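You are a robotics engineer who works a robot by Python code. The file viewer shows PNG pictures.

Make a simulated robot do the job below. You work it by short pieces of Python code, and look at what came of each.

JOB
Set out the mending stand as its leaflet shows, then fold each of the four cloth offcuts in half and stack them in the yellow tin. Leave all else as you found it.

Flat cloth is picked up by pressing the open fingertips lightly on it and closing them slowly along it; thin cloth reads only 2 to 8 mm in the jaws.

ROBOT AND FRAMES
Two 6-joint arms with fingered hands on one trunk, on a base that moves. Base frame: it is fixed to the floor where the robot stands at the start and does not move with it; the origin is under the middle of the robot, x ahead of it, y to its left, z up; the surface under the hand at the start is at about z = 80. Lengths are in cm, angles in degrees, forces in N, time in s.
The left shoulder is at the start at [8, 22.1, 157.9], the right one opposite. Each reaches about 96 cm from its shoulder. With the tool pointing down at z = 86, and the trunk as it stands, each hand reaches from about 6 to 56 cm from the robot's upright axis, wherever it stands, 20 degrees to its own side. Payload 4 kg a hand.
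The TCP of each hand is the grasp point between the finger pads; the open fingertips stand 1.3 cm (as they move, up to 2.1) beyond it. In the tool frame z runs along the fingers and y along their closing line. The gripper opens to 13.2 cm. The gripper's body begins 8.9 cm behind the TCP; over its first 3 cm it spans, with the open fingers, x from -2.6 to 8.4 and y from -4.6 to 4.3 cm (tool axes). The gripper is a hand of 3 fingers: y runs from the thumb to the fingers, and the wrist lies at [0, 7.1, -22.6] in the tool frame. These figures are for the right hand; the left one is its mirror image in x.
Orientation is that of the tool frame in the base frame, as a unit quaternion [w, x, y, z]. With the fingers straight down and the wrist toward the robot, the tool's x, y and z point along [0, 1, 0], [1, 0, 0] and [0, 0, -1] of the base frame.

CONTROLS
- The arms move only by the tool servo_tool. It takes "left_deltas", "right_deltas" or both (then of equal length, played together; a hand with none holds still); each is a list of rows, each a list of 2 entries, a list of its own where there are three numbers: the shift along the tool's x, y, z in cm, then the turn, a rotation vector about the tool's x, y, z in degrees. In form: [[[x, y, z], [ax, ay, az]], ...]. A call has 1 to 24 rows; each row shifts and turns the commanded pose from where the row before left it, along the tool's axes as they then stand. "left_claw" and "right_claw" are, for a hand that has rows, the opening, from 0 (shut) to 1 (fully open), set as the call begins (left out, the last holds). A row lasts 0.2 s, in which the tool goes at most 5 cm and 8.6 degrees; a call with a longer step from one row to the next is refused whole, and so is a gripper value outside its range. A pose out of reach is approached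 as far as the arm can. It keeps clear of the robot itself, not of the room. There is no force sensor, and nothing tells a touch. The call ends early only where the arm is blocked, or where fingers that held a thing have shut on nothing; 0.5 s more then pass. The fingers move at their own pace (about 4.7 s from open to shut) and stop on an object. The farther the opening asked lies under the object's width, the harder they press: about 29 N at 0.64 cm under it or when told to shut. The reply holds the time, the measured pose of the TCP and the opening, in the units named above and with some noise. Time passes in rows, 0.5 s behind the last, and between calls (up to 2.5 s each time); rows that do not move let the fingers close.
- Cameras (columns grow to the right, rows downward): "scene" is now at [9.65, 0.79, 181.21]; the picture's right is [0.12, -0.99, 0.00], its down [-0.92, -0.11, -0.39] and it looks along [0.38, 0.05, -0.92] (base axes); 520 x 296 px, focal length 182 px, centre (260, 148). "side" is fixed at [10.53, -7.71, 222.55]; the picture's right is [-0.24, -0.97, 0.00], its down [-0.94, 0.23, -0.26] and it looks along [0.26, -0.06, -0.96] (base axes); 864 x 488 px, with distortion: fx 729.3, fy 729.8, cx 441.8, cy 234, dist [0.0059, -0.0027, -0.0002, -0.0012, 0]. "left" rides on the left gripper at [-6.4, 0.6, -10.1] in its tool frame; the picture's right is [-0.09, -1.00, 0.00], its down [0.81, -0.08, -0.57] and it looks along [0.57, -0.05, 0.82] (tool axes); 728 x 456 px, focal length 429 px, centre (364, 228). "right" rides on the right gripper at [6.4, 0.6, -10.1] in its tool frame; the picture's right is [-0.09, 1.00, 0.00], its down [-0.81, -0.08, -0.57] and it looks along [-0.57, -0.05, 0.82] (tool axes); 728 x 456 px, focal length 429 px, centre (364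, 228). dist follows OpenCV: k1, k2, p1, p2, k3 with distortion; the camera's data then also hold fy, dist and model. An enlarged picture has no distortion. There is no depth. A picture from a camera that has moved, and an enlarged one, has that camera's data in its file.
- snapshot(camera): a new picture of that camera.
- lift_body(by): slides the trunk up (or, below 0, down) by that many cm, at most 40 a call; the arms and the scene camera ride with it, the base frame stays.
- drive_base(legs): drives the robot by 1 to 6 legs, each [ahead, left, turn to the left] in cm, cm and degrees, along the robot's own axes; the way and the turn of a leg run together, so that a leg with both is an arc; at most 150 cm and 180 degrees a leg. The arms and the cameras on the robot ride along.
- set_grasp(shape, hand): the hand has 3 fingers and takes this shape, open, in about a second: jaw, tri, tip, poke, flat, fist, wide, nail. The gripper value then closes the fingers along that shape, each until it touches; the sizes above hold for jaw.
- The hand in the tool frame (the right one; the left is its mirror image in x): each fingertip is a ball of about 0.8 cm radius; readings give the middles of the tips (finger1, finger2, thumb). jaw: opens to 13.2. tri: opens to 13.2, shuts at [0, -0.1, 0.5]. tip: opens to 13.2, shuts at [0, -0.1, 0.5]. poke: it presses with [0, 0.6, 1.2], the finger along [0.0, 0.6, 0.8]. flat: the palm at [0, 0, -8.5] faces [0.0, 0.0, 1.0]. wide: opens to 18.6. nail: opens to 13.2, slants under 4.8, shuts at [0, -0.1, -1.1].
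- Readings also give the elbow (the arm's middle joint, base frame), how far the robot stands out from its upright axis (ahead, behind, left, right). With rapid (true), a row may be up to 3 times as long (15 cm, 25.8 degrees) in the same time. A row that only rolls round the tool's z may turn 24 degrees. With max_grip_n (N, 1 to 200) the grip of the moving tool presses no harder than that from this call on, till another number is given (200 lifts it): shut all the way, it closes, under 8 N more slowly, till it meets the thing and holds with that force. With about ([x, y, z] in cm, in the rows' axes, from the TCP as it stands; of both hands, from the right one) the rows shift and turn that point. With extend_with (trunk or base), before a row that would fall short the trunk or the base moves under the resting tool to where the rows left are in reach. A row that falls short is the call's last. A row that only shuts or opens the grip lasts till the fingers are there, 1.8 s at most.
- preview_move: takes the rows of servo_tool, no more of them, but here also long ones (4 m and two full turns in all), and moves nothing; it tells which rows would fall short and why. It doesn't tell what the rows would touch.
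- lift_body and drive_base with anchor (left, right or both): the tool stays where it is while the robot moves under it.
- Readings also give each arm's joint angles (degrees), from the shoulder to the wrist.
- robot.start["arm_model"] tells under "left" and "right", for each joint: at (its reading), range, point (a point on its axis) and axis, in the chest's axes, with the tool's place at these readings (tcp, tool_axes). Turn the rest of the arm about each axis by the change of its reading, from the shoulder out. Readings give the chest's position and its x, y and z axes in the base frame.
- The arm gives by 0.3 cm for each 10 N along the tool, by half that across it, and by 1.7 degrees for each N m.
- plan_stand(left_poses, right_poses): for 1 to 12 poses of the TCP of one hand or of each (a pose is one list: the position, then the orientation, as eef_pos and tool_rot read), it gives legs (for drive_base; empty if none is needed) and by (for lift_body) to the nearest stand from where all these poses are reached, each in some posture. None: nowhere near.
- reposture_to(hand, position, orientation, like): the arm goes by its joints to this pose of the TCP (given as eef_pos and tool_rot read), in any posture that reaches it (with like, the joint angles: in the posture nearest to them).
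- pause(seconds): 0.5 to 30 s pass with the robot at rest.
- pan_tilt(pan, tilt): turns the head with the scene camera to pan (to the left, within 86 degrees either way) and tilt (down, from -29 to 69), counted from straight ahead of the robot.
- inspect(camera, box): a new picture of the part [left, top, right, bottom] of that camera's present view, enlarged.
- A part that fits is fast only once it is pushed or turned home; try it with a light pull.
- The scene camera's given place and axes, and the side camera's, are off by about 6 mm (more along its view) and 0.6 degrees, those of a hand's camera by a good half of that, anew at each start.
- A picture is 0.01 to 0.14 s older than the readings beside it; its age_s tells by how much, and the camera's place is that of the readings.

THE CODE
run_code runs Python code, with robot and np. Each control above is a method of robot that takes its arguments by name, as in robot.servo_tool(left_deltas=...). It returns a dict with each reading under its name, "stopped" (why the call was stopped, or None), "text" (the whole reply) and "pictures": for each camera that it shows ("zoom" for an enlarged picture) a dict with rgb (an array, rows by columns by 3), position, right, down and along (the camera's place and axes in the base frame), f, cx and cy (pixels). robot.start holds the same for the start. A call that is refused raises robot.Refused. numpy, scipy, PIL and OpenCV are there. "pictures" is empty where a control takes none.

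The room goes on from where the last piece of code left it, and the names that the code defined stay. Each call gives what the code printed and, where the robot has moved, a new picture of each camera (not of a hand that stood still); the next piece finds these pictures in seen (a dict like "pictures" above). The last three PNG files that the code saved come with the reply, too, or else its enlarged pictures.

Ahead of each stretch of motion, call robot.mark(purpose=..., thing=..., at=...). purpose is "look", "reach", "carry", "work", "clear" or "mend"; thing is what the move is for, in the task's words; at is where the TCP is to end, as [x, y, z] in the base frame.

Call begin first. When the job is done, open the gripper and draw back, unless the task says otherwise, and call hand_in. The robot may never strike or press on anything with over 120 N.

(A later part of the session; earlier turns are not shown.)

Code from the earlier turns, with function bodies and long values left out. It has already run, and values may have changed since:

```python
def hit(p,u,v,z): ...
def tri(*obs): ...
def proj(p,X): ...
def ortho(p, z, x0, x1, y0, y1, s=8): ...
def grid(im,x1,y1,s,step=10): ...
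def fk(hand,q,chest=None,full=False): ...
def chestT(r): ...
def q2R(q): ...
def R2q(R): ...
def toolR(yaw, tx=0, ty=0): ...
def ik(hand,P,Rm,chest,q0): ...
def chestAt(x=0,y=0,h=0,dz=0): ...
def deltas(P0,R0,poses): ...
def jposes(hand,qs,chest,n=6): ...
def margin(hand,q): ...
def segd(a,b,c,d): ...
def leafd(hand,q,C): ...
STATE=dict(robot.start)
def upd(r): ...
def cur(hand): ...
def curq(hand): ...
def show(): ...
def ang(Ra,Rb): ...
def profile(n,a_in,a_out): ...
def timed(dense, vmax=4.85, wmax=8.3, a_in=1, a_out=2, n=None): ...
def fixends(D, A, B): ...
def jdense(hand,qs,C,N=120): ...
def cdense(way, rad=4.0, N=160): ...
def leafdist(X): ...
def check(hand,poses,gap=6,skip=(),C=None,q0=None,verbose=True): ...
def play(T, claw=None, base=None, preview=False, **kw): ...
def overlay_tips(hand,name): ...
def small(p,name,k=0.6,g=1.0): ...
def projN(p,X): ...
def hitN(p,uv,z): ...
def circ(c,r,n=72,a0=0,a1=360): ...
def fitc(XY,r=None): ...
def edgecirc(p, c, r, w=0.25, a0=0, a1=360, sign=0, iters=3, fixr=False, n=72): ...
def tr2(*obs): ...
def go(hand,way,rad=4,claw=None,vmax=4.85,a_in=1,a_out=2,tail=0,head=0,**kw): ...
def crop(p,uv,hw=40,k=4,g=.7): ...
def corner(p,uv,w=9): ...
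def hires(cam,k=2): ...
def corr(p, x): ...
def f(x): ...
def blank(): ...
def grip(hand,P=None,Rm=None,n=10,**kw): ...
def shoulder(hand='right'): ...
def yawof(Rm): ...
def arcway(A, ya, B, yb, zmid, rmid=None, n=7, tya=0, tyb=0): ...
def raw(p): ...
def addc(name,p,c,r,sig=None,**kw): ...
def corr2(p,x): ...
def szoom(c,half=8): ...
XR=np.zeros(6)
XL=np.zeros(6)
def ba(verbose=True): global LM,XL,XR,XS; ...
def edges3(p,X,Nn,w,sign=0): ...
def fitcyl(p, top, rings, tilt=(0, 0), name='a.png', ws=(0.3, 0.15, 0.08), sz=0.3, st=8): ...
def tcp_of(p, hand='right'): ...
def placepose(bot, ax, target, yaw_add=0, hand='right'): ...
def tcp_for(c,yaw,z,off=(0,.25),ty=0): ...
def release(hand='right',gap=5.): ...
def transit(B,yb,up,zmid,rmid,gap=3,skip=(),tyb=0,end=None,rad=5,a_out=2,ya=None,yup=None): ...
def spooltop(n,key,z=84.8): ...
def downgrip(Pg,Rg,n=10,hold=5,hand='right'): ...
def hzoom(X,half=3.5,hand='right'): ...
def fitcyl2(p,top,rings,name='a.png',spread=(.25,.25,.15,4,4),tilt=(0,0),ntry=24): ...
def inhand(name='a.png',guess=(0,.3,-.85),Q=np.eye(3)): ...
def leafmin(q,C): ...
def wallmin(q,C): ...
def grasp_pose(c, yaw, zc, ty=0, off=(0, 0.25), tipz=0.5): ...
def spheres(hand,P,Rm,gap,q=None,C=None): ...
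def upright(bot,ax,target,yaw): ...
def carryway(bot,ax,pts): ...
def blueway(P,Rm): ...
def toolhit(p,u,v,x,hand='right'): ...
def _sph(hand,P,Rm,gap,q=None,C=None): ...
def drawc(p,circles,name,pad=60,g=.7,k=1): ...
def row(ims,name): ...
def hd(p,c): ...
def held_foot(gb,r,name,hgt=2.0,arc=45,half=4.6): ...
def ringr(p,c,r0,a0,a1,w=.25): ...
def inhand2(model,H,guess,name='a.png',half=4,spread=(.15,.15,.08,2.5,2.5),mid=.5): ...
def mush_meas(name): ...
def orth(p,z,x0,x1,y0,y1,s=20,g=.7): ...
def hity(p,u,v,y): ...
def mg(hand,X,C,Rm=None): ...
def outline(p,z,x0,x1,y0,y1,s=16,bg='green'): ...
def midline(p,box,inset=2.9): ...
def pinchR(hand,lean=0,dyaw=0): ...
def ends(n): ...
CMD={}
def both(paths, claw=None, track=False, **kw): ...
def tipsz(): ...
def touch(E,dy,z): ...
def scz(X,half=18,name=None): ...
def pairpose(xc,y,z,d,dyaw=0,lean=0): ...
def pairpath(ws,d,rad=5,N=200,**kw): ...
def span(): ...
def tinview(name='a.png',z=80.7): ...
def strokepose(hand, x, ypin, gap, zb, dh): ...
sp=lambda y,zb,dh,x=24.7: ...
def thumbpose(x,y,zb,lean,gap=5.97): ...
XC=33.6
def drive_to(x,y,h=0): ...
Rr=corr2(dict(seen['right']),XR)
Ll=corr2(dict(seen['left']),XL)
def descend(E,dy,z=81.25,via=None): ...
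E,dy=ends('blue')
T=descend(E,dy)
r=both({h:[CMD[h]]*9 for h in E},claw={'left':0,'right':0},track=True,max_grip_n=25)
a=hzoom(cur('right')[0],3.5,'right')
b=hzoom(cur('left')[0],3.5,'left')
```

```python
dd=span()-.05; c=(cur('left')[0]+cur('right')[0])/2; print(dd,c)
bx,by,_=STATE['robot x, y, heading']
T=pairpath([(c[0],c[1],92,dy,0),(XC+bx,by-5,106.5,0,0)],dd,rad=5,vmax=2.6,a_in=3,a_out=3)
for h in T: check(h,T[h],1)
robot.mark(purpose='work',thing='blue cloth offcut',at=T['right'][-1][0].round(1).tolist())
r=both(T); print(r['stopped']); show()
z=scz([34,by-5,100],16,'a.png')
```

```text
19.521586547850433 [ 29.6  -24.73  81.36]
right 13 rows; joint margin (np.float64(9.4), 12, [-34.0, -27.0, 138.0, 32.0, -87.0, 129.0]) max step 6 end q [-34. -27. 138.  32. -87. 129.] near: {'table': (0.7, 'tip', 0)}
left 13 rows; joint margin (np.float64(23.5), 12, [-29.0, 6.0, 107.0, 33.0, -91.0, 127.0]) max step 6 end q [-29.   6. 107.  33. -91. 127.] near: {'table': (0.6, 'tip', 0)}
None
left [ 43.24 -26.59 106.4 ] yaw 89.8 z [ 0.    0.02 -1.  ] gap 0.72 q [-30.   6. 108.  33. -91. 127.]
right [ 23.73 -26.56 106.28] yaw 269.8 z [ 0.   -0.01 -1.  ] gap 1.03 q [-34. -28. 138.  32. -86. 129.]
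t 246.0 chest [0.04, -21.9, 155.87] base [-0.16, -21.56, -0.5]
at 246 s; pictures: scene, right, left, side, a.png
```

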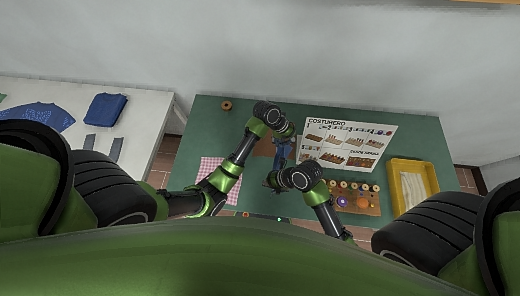

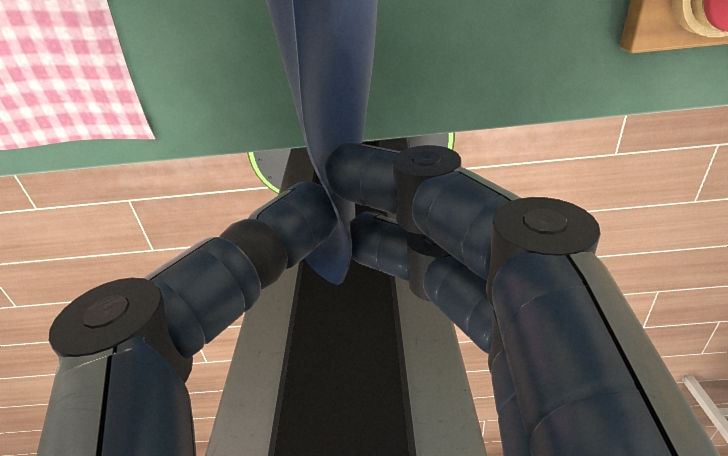

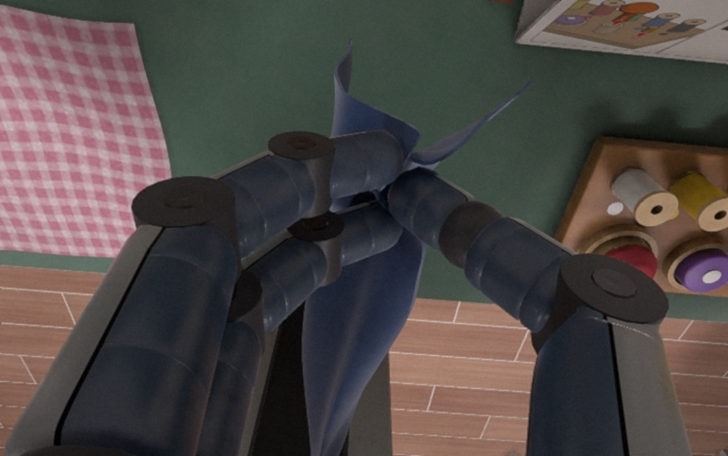

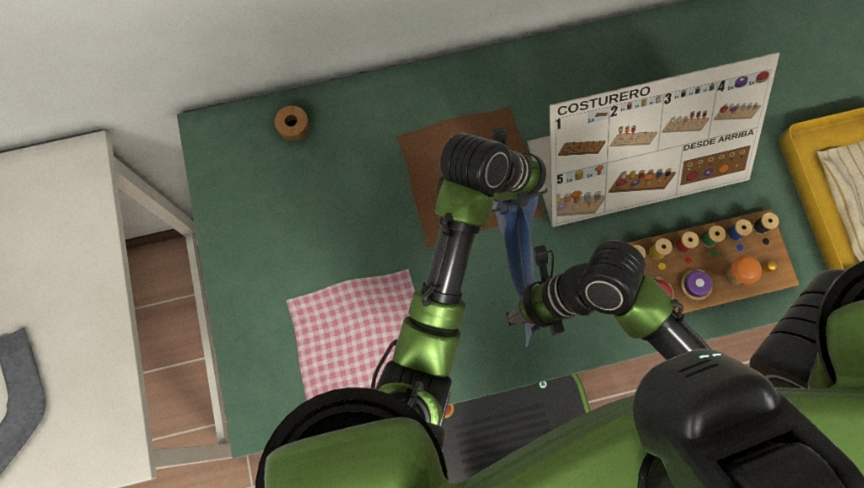

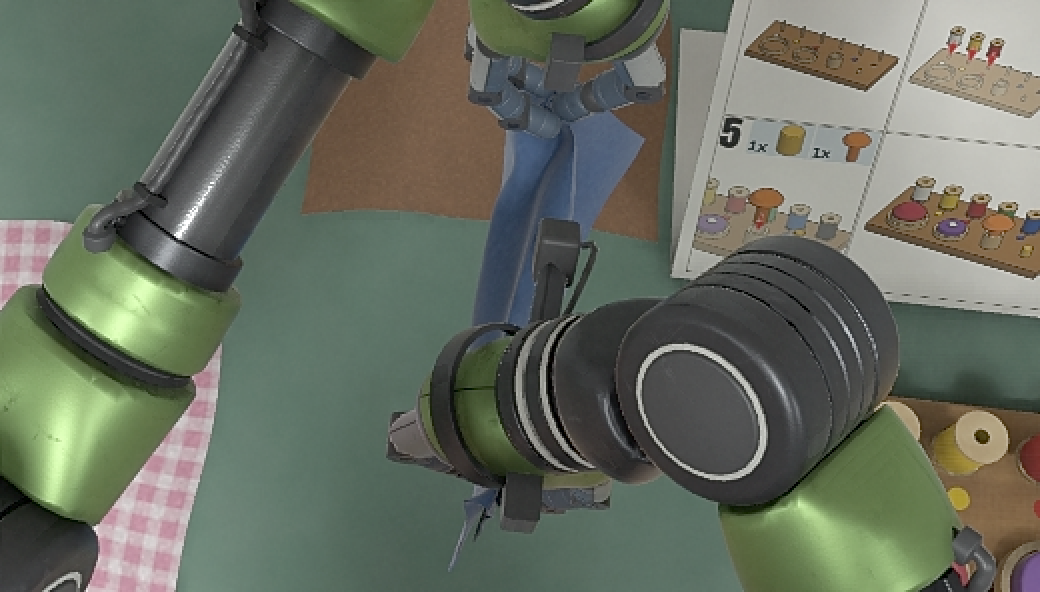

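```python
robot.mark(purpose='carry',thing='blue cloth offcut',at=[23.5,-97,106.3])
r=upd(robot.drive_base(legs=[drive_to(-0.4,-92)])); print(r['stopped']); show()
z=scz([34,-100,90],19,'a.png')
```

```text
None
left [ 42.99 -99.13 106.42] yaw 89.4 z [ 0.    0.02 -1.  ] gap 0.72 q [-29.   6. 108.  33. -92. 127.]
right [ 23.49 -99.   106.28] yaw 269.3 z [ 0.   -0.01 -1.  ] gap 1.03 q [-34. -28. 138.  31. -86. 129.]
t 250.1 chest [-0.14, -94.3, 155.87] base [-0.15, -93.64, -0.5]
at 250 s; pictures: scene, right, left, side, a.png
```

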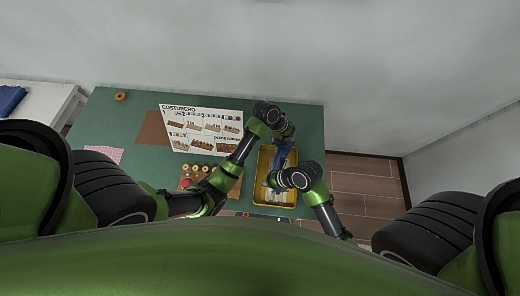

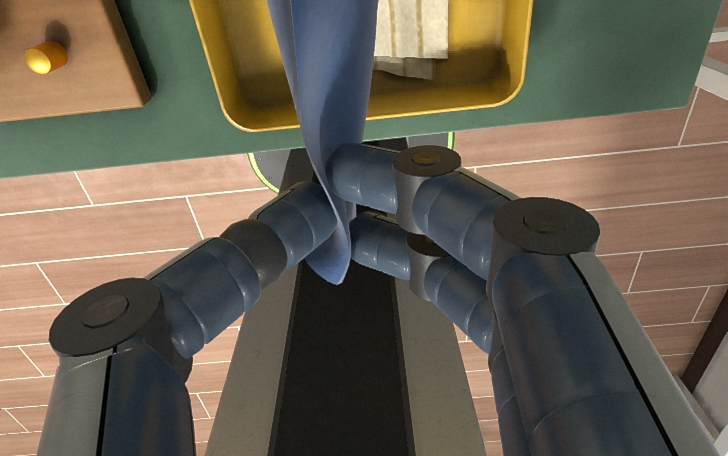

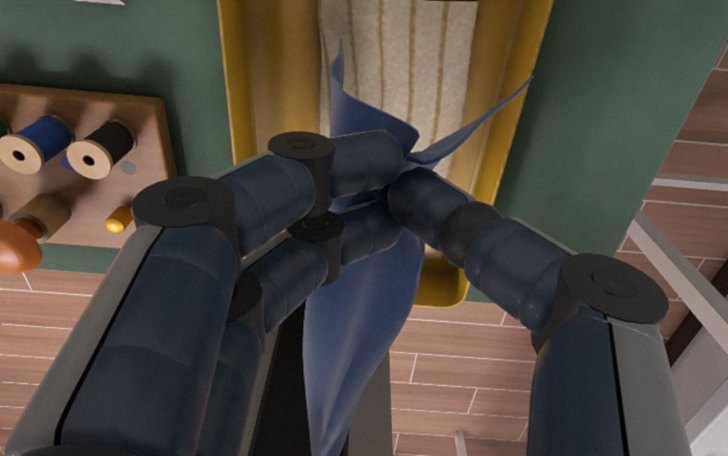

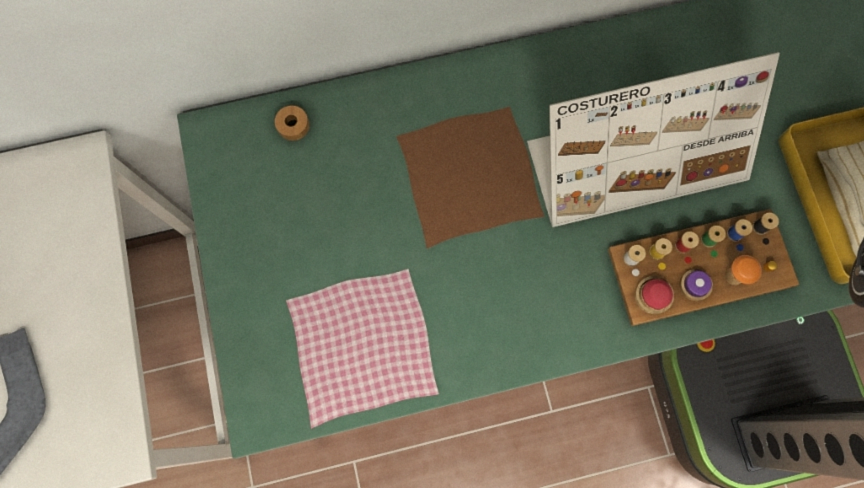

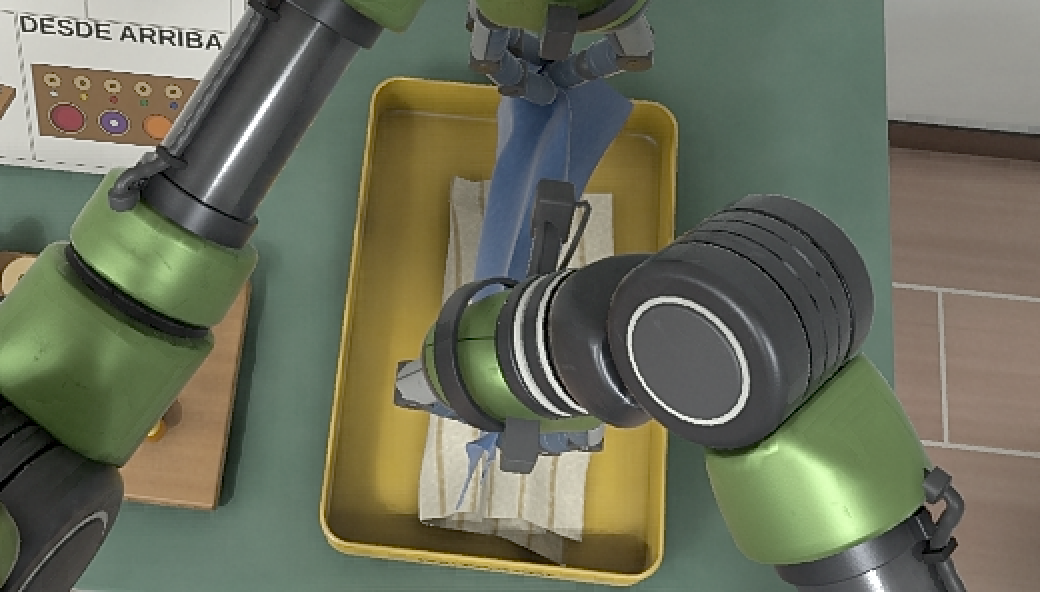

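```python
XC=34.0
T=pairpath([(XC,-114,104,0,-8),(XC,-117.5,99,0,-14),(XC,-116.5,95,0,-14)],dd,rad=[6,3],vmax=3.2,a_in=2,a_out=2)
for h in T: check(h,T[h],1)
robot.mark(purpose='carry',thing='blue cloth offcut',at=[24.2,-97.5,83.8])
r=both(T); print(r['stopped']); show()
z=scz([34,-108,86],19,'a.png')
```

```text
right 10 rows; joint margin (np.float64(8.6), 2, [-20.0, -31.0, 138.0, 33.0, -93.0, 116.0]) max step 8 end q [  3. -33. 123.  25. -92.  87.] near: {}
left 10 rows; joint margin (np.float64(24.8), 0, [-30.0, 7.0, 106.0, 33.0, -90.0, 127.0]) max step 6 end q [-41.  17.  70.  46. -56. 115.] near: {}
None
left [  43.73 -116.32   95.01] yaw 89.8 z [ 0.   -0.22 -0.97] gap 0.72 q [-42.  16.  71.  46. -56. 116.]
right [  24.27 -116.34   95.08] yaw 270.0 z [-0.   -0.26 -0.97] gap 1.03 q [  4. -33. 123.  25. -92.  86.]
t 252.7 chest [-0.14, -93.98, 155.87] base [-0.49, -93.88, -0.8]
at 253 s; pictures: scene, right, left, side, a.png
```

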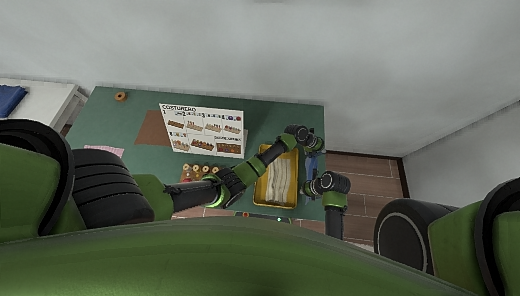

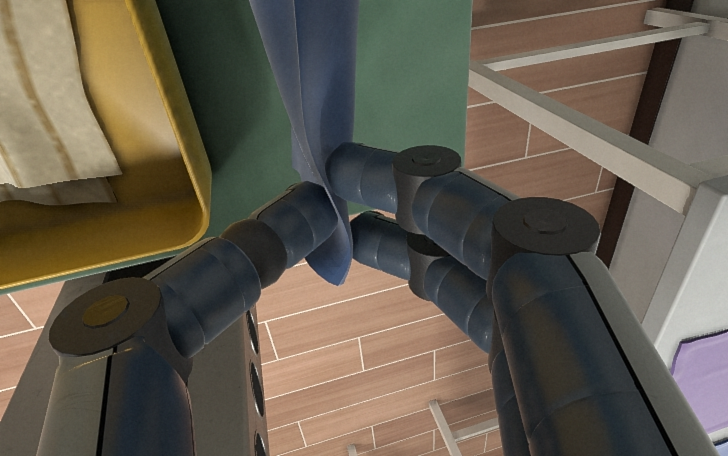

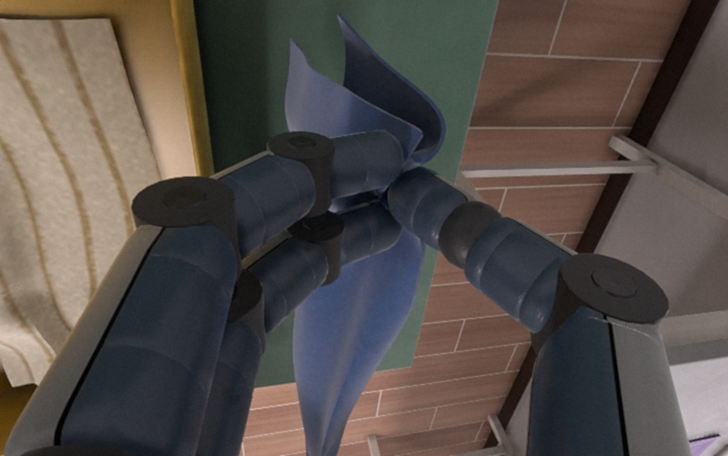

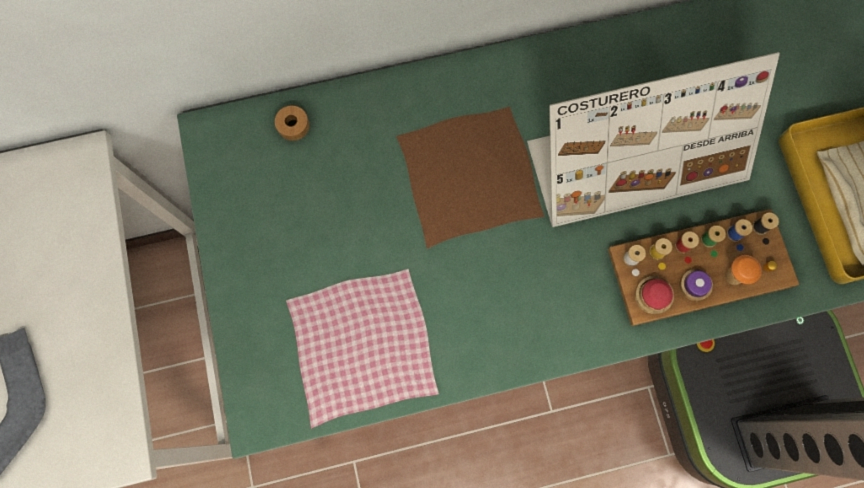

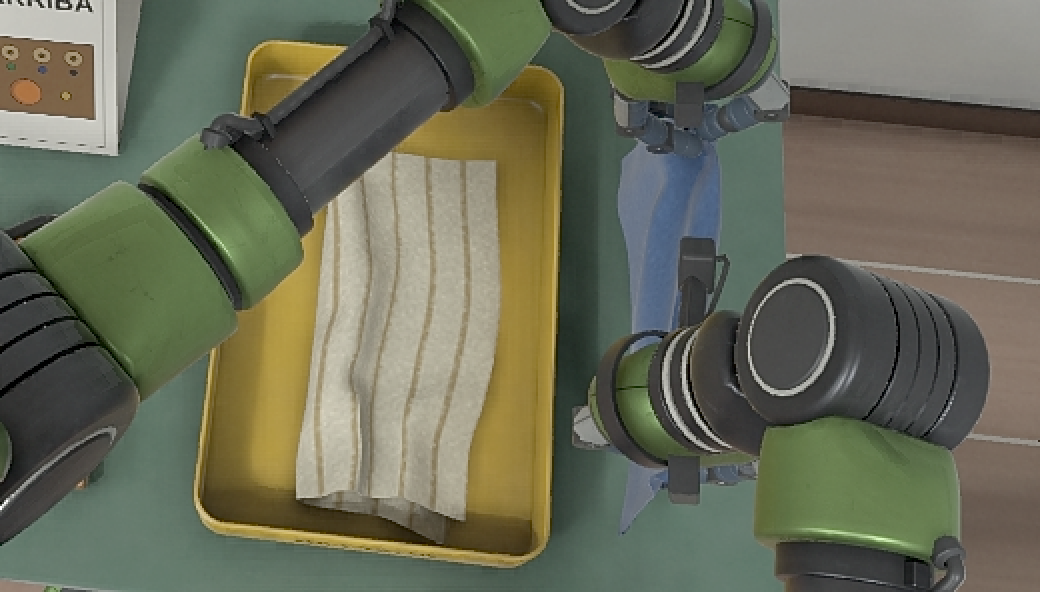

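```python
T=pairpath([(XC,-109.5,90.9,0,-14),(XC,-102,86.2,0,-14),(XC,-97.4,83.9,0,-14)],dd,rad=[4,4],vmax=1.8,a_in=2,a_out=3)
for h in T: check(h,T[h],1)
r=both(T); print(r['stopped']); show(); tipsz()
Ls,Rs,zc=tinview('a.png',81.3); small(zc,'b.png',2.4,.7)
```

```text
right 15 rows; joint margin (np.float64(23.8), 0, [2.0, -32.0, 122.0, 25.0, -91.0, 88.0]) max step 5 end q [-47. -18.  94.  20. -60. 129.] near: {'table': (2.2, 'tip', 14)}
left 15 rows; joint margin (np.float64(52.3), 14, [-20.0, 6.0, 65.0, 58.0, -63.0, 86.0]) max step 3 end q [-20.   6.  65.  58. -63.  86.] near: {'table': (2.3, 'tip', 14)}
None
left [ 43.66 -97.46  83.86] yaw 90.1 z [-0.   -0.23 -0.97] gap 0.72 q [-20.   5.  66.  58. -63.  86.]
right [ 24.21 -97.5   83.77] yaw 269.7 z [ 0.   -0.26 -0.97] gap 1.03 q [-47. -18.  95.  20. -59. 129.]
t 257.6 chest [-0.12, -93.88, 155.87] base [-0.49, -93.88, -0.8]
left cmd-meas [0.1  0.06 0.04] tip bottoms [np.float64(83.04), np.float64(82.86), np.float64(83.3)] [[-1.15, -0.11, 0.04], [1.27, -0.44, 0.32], [0.05, -1.52, 0.11]]
right cmd-meas [0.03 0.1  0.13] tip bottoms [np.float64(82.77), np.float64(82.73), np.float64(82.45)] [[1.25, -0.13, 0.18], [-1.18, 0.12, 0.28], [-0.06, -1.61, 0.11]]
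at 258 s; pictures: scene, right, left, side, a.png, b.png
```

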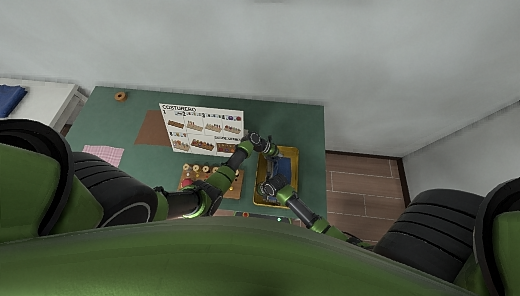

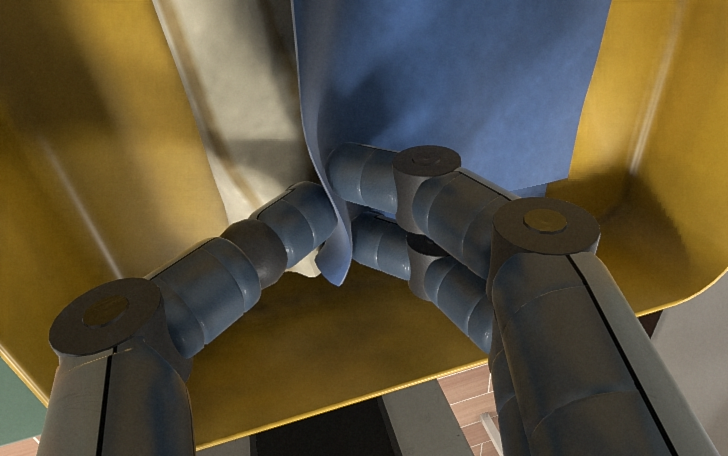

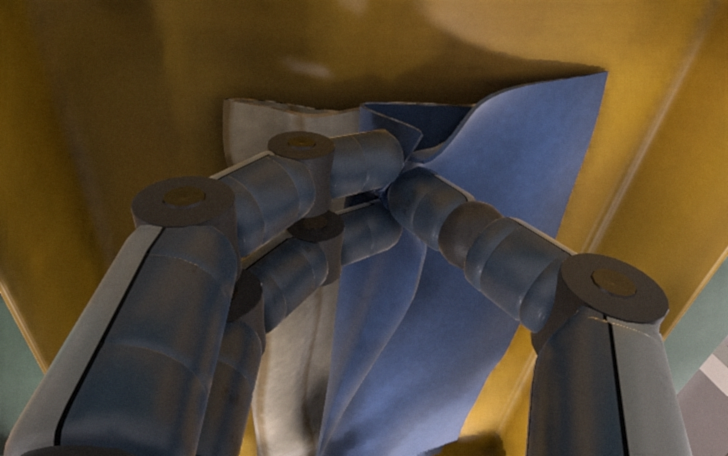

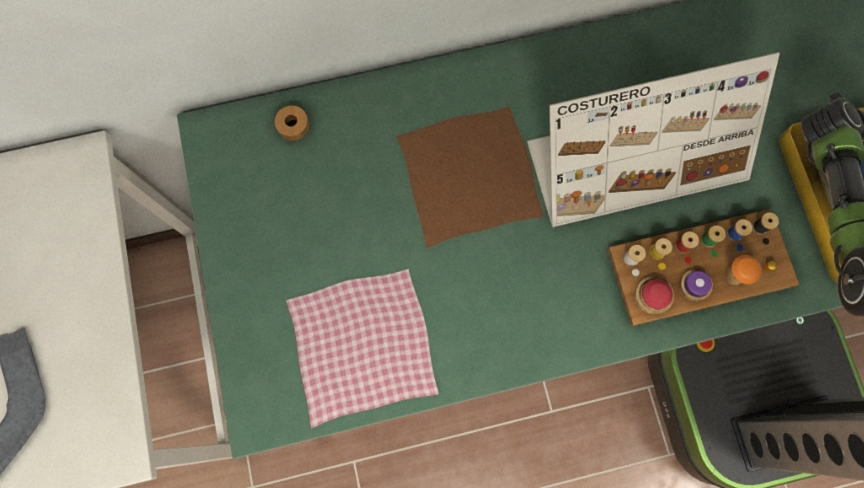

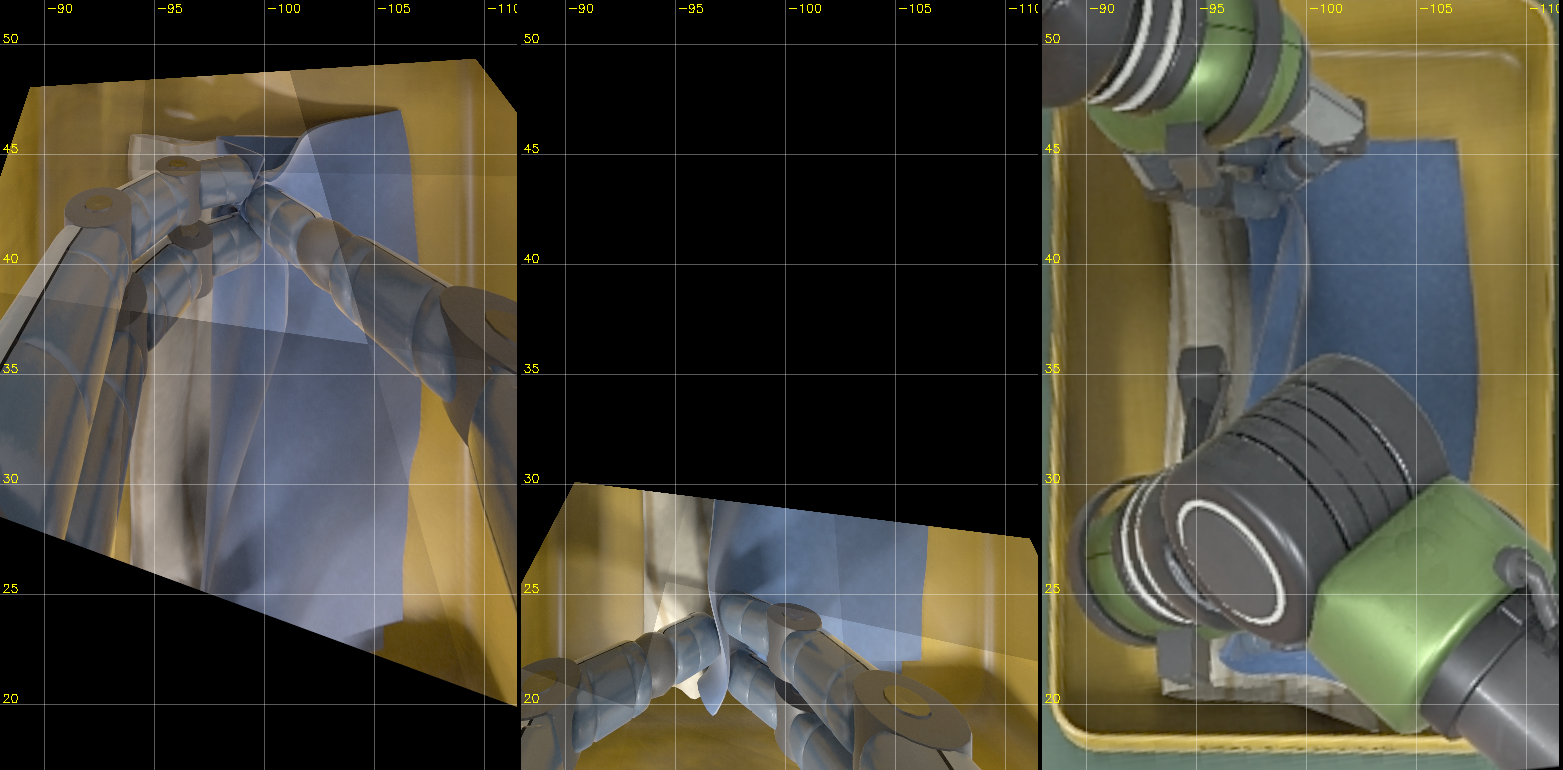

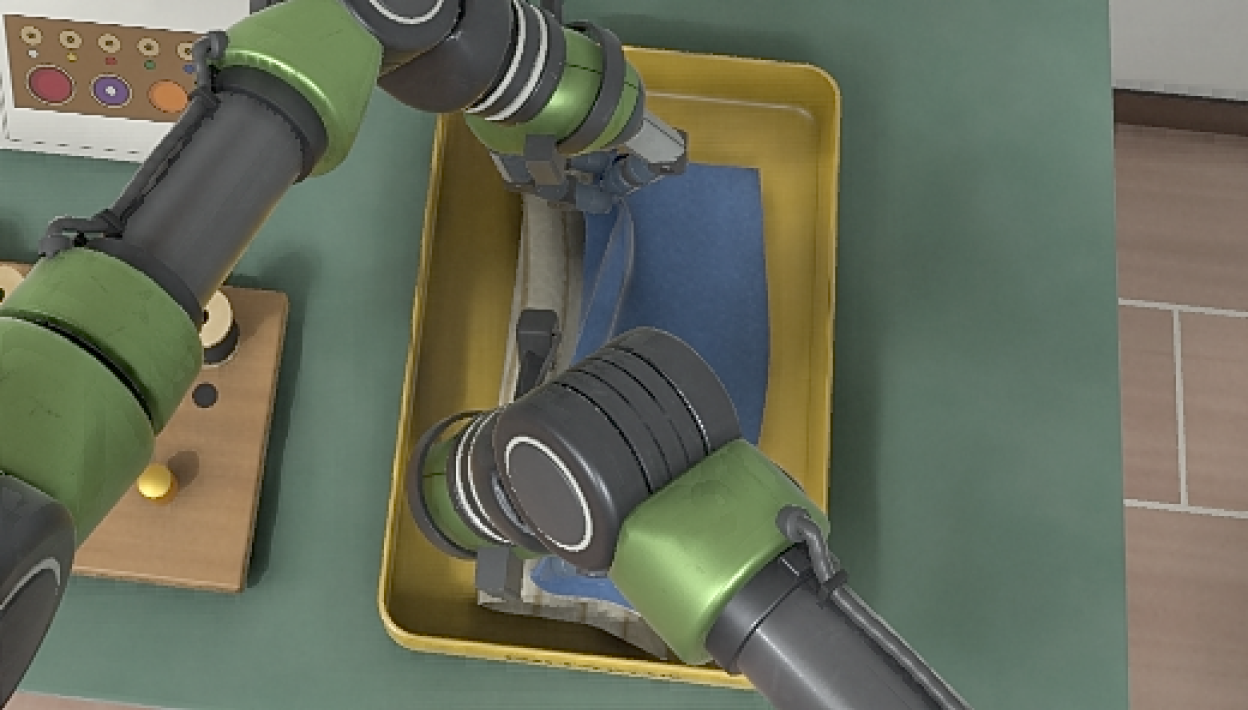

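```python
def letgo(y0,z0,d,lean=-14):
    ws=[(y0,z0,lean),(y0+.1,z0,lean+1),(y0+.55,z0+.05,lean+3),(y0+1.15,z0+.1,lean+6),(y0+1.8,z0+.2,lean+9),(y0+2.45,z0+.3,lean+12),(y0+3.0,z0+.45,0),(y0+3.5,z0+1.0,0),(y0+3.9,z0+2.4,0),(y0+4.0,z0+5,0),(y0+4.0,max(z0+8,92.3),0),(y0+4.0,95,0)]
    return {h:[pairpose(XC,y,z,d,0,l)[h] for y,z,l in ws] for h in('right','left')}
T=letgo(-97.4,83.9,dd)
robot.mark(purpose='clear',thing='blue cloth offcut',at=T['right'][-1][0].round(1).tolist())
r=both(T,claw={'left':3.2/13.2,'right':3.2/13.2},track=True); print(r['stopped']); show()
Ls,Rs,zc=tinview('a.png',81.5); small(zc,'b.png',2.4,.7)
```

```text
None
left [ 43.67 -93.38  94.9 ] yaw 90.2 z [-0.    0.01 -1.  ] gap 3.31 q [-22.   0.  94.  36. -80. 111.]
right [ 24.2  -93.47  94.86] yaw 269.9 z [ 0.   -0.02 -1.  ] gap 3.31 q [-45. -23. 116.  29. -66. 128.]
t 261.9 chest [-0.14, -93.88, 155.87] base [-0.49, -93.88, -0.8]
at 262 s; pictures: scene, right, left, side, a.png, b.png
```

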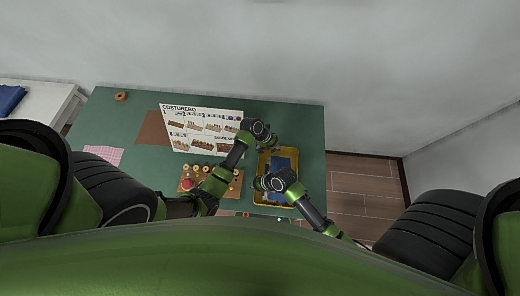

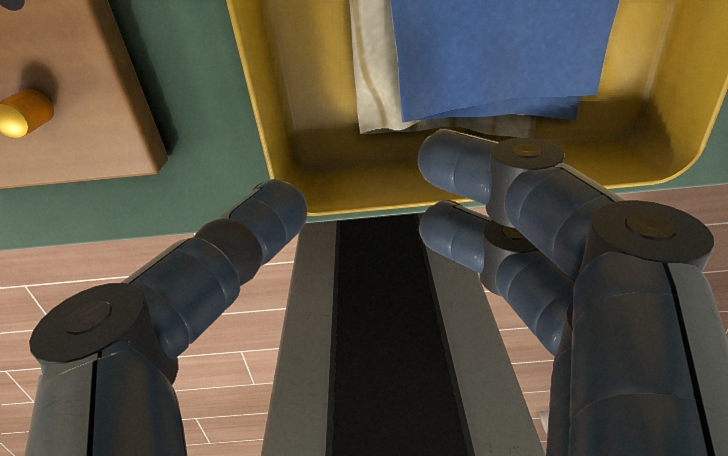

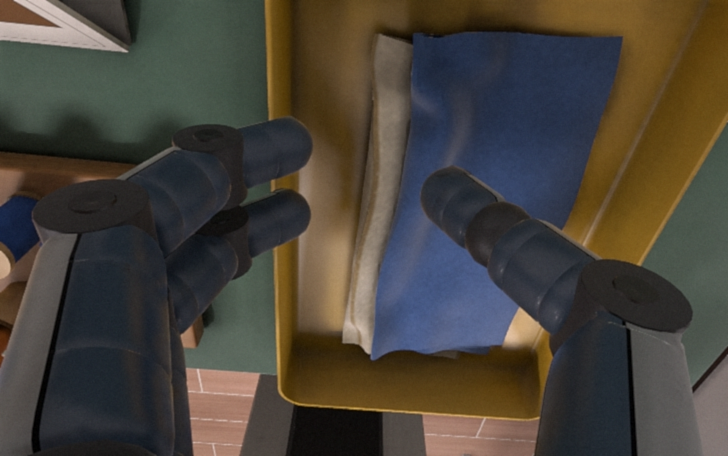

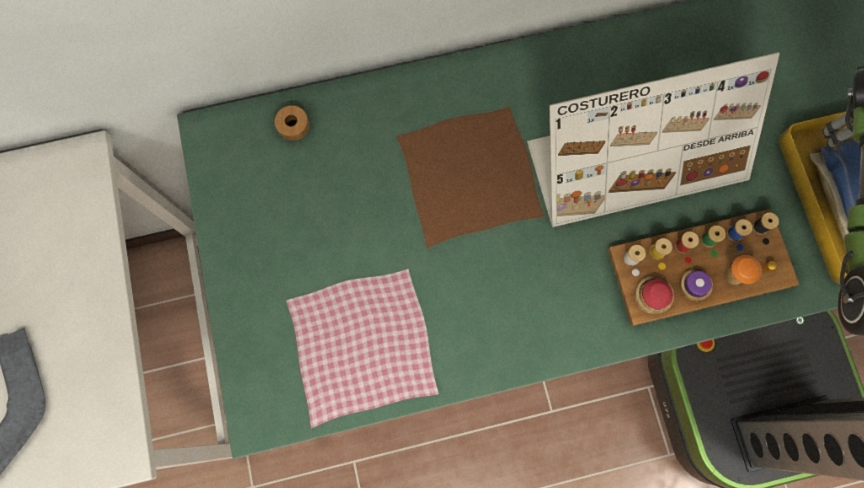

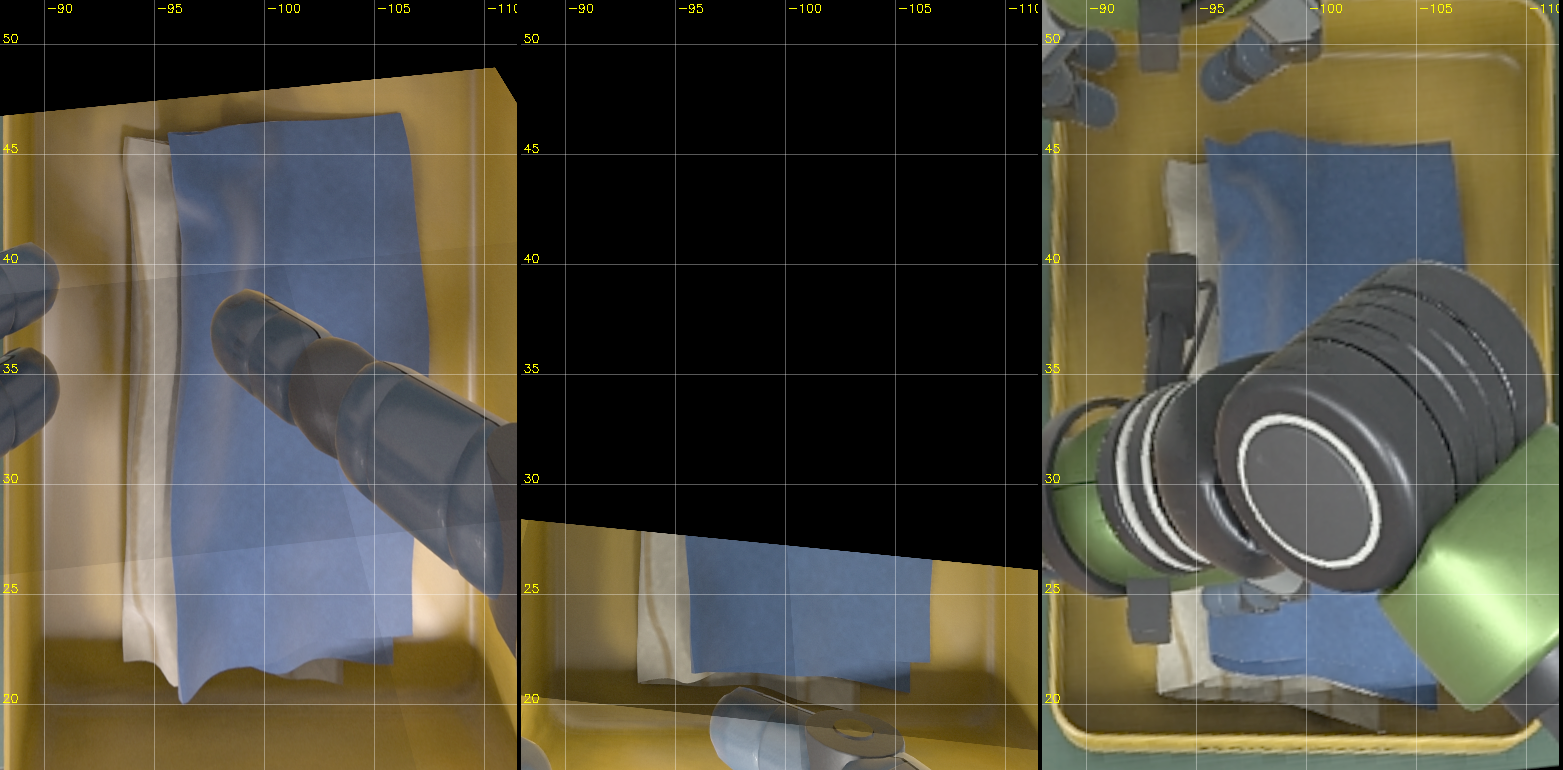

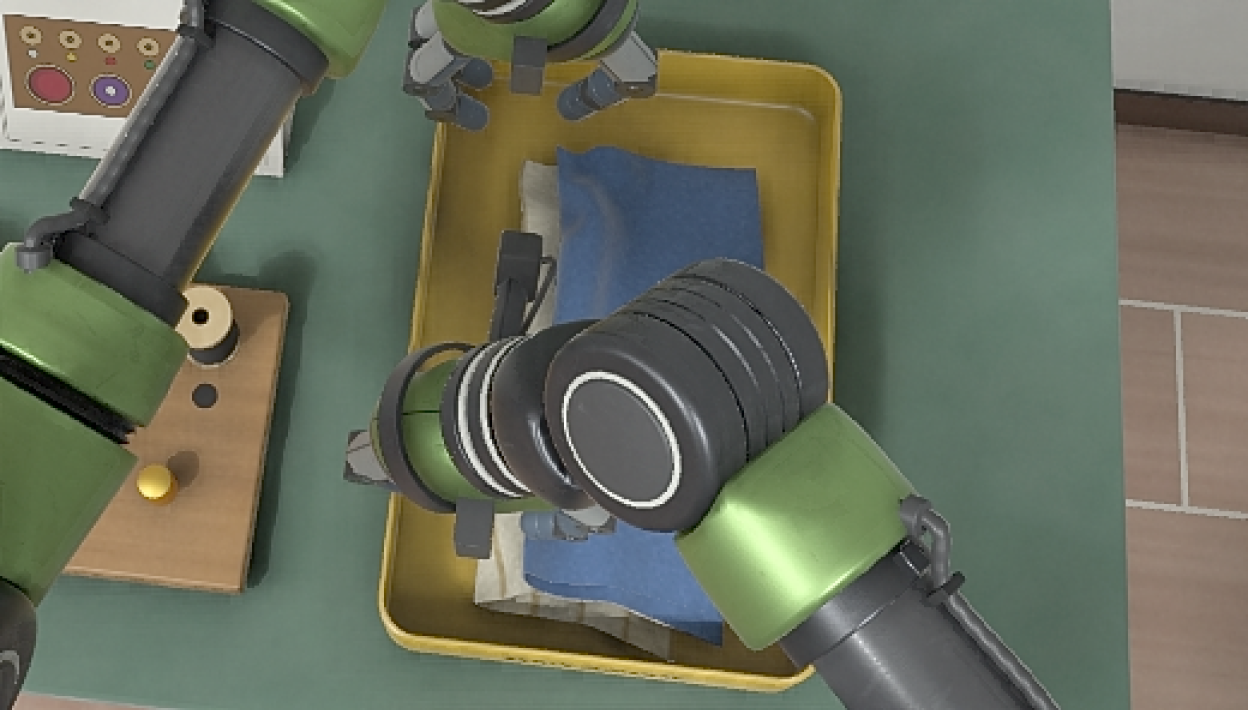

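```python
a=hzoom([21.5,-98,82],5,'right'); b=hzoom([21.5,-98,82],5,'left'); c_=hzoom([46,-99,82],5,'left')
small(a,'a.png',1.4,.6); small(b,'b.png',1.4,.6); small(c_,'c.png',1.4,.6)
```

```text
at 262 s; pictures: a.png, b.png, c.png
```

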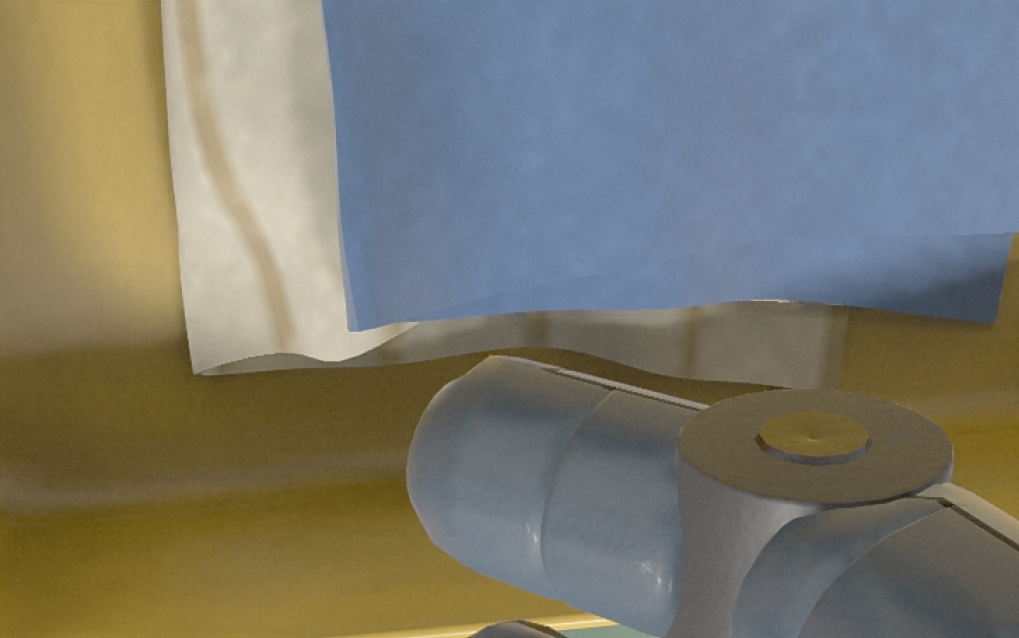

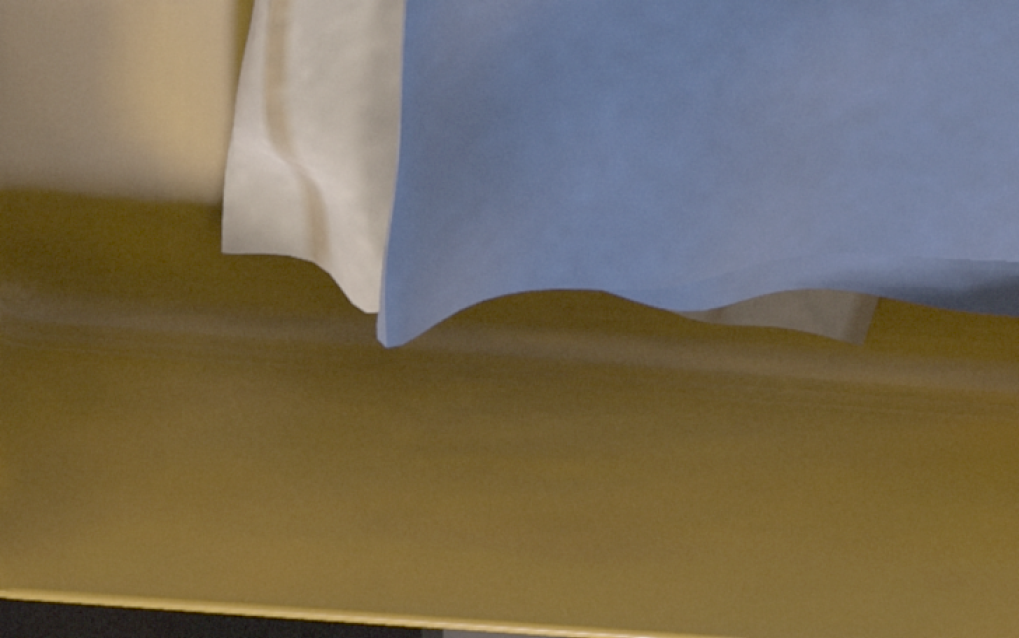

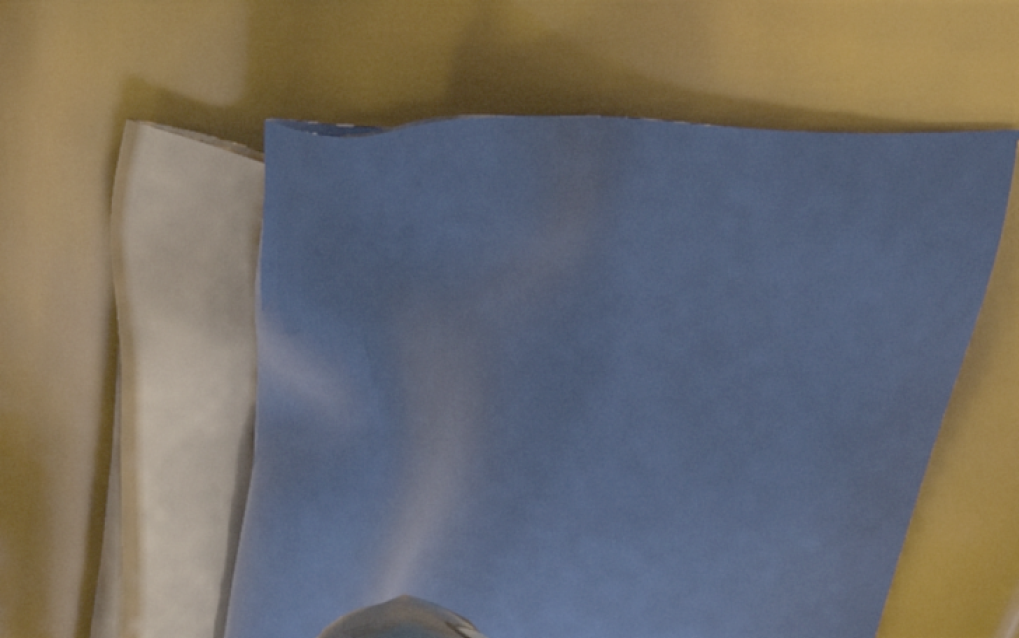

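```python
f=lambda u,v:(u/1.4,v/1.4)
print('blue fold',tr2((a,f(358,331)),(b,f(388,347))))
print('striped fold',tr2((a,f(195,374)),(b,f(223,252))))
print('striped wave',tr2((a,f(335,361)),(b,f(372,313))))
print('striped low corner',tr2((a,f(840,392)),(b,f(863,344))))
for n,cands in(('brown',[(5,-15,-16),(5,-20,-16),(5,-15,-20),(4.5,-18,-18),(4.5,-12,-18),(4.5,-18,-22)]),('pink',[(0,0,-2),(0,2,-2)])):
    E,dy=ends(n); print(n,E,dy)
    for bx,by,dz in cands:
        C=chestAt(bx,by,0,dz); print(' base',bx,by,dz)
        for h in E: check(h,[(np.r_[E[h],z],pinchR(h,0,dy)) for z in(92,86,81.25)],4.5,C=C)
blank()
```

```text
blue fold (array([ 22.03, -95.92,  83.07]), [0.18, 0.18])
striped fold (array([ 20.5 , -93.49,  80.32]), [0.19, 0.19])
striped wave (array([ 21.06, -95.73,  81.72]), [0.24, 0.24])
striped low corner (array([  18.78, -104.25,   79.76]), [0.12, 0.12])
brown {'right': array([ 48.84, -24.65]), 'left': array([ 68.47, -24.28])} 1.079823149351302
 base 5 -15 -16
right 3 rows; joint margin (np.float64(11.7), 0, [-9.0, -1.0, 114.0, 40.0, -103.0, 111.0]) max step 37 end q [ -9.  -3.  98.  39. -89. 100.] near: {'table': (-0.2, 'tip', 2)}
left 3 rows; joint margin (np.float64(24.9), 2, [-24.0, 45.0, 27.0, 41.0, -60.0, 98.0]) max step 37 end q [-24.  45.  27.  41. -60.  98.] near: {'table': (-0.2, 'tip', 2)}
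 base 5 -20 -16
right 3 rows; joint margin (np.float64(16.2), 0, [-17.0, 1.0, 112.0, 38.0, -99.0, 117.0]) max step 33 end q [-17.  -1.  97.  38. -85. 106.] near: {'table': (-0.2, 'tip', 2)}
left 3 rows; joint margin (np.float64(30.7), 0, [-20.0, 34.0, 64.0, 36.0, -84.0, 112.0]) max step 34 end q [-20.  38.  40.  40. -68.  99.] near: {'table': (-0.2, 'tip', 2)}
 base 5 -15 -20
right 3 rows; joint margin (np.float64(6.5), 0, [-9.0, 2.0, 119.0, 41.0, -109.0, 116.0]) max step 43 end q [ -9.  -3. 105.  39. -95. 104.] near: {'table': (-0.2, 'tip', 2)}
left 3 rows; joint margin (np.float64(30.3), 0, [-24.0, 38.0, 64.0, 35.0, -85.0, 117.0]) max step 38 end q [-24.  40.  43.  38. -69. 106.] near: {'table': (-0.2, 'tip', 2)}
 base 4.5 -18 -18
right 3 rows; joint margin (np.float64(11.8), 0, [-14.0, 2.0, 115.0, 39.0, -103.0, 117.0]) max step 37 end q [-14.  -1. 100.  38. -89. 105.] near: {'table': (-0.2, 'tip', 2)}
left 3 rows; joint margin (np.float64(30.4), 0, [-21.0, 37.0, 64.0, 36.0, -85.0, 114.0]) max step 36 end q [-21.  39.  41.  39. -68. 101.] near: {'table': (-0.2, 'tip', 2)}
 base 4.5 -12 -18
right 3 rows; joint margin (np.float64(6.3), 0, [-4.0, 1.0, 116.0, 42.0, -109.0, 110.0]) max step 43 end q [ -4.  -3. 101.  39. -95.  98.] near: {'table': (-0.2, 'tip', 2)}
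left 3 rows; joint margin (np.float64(17.5), 2, [-26.0, 50.0, 19.0, 42.0, -58.0, 98.0]) max step 41 end q [-26.  50.  19.  42. -58.  98.] near: {'table': (-0.2, 'tip', 2)}
 base 4.5 -18 -22
right 3 rows; joint margin (np.float64(6.5), 0, [-14.0, 5.0, 119.0, 40.0, -108.0, 121.0]) max step 42 end q [-14.  -1. 106.  38. -94. 109.] near: {'table': (-0.2, 'tip', 2)}
left 3 rows; joint margin (np.float64(25.5), 0, [-21.0, 38.0, 69.0, 36.0, -89.0, 117.0]) max step 37 end q [-21.  37.  51.  37. -75. 107.] near: {'table': (-0.2, 'tip', 2)}
pink {'right': array([19.94,  4.56]), 'left': array([39.58,  4.59])} 0.08751894340864871
 base 0 0 -2
right 3 rows; joint margin (np.float64(30.3), 0, [-60.0, -22.0, 110.0, 23.0, -55.0, 142.0]) max step 15 end q [-60. -18.  88.  30. -40. 131.] near: {'table': (-0.2, 'tip', 2)}
left 3 rows; joint margin (np.float64(36.5), 0, [-19.0, -7.0, 97.0, 37.0, -78.0, 105.0]) max step 12 end q [-19.  -3.  74.  42. -64.  93.] near: {'table': (-0.2, 'tip', 2)}
 base 0 2 -2
right 3 rows; joint margin (np.float64(33.7), 0, [-57.0, -25.0, 112.0, 25.0, -55.0, 138.0]) max step 12 end q [-57. -20.  89.  32. -40. 127.] near: {'table': (-0.2, 'tip', 2)}
left 3 rows; joint margin (np.float64(38.5), 0, [-22.0, -6.0, 96.0, 37.0, -77.0, 108.0]) max step 12 end q [-22.  -2.  73.  41. -62.  95.] near: {'table': (-0.2, 'tip', 2)}
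at 262 s; pictures: a.png
```

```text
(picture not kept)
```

```python
E,dy=ends('brown')
bx,by,bh=STATE['robot x, y, heading']
def legs_to(pts):
    bx,by,bh=STATE['robot x, y, heading']; c,s=np.cos(np.radians(bh)),np.sin(np.radians(bh)); out=[]; p=np.array([bx,by])
    for q in pts:
        d=np.array(q,float)-p; out.append([float(c*d[0]+s*d[1]),float(-s*d[0]+c*d[1]),0.]); p=np.array(q,float)
    return out
L=legs_to([(-0.3,-37),(4.2,-20.5)]); print(L)
robot.mark(purpose='reach',thing='brown cloth offcut',at=[28.9,-20,95])
r=upd(robot.drive_base(legs=L)); print(r['stopped']); show()
```

```text
[[-0.6041873381288152, 56.87710837991366, 0.0], [4.269185382445972, 16.561221457679675, 0.0]]
None
left [ 48.33 -20.33  94.89] yaw 89.8 z [ 0.    0.01 -1.  ] gap 3.31 q [-22.   0.  94.  36. -80. 111.]
right [ 28.91 -20.23  94.87] yaw 269.5 z [ 0.   -0.02 -1.  ] gap 3.31 q [-45. -23. 116.  29. -66. 128.]
t 267.2 chest [4.55, -20.52, 155.87] base [4.36, -20.31, -1.0]
at 267 s; pictures: scene, right, left, side
```

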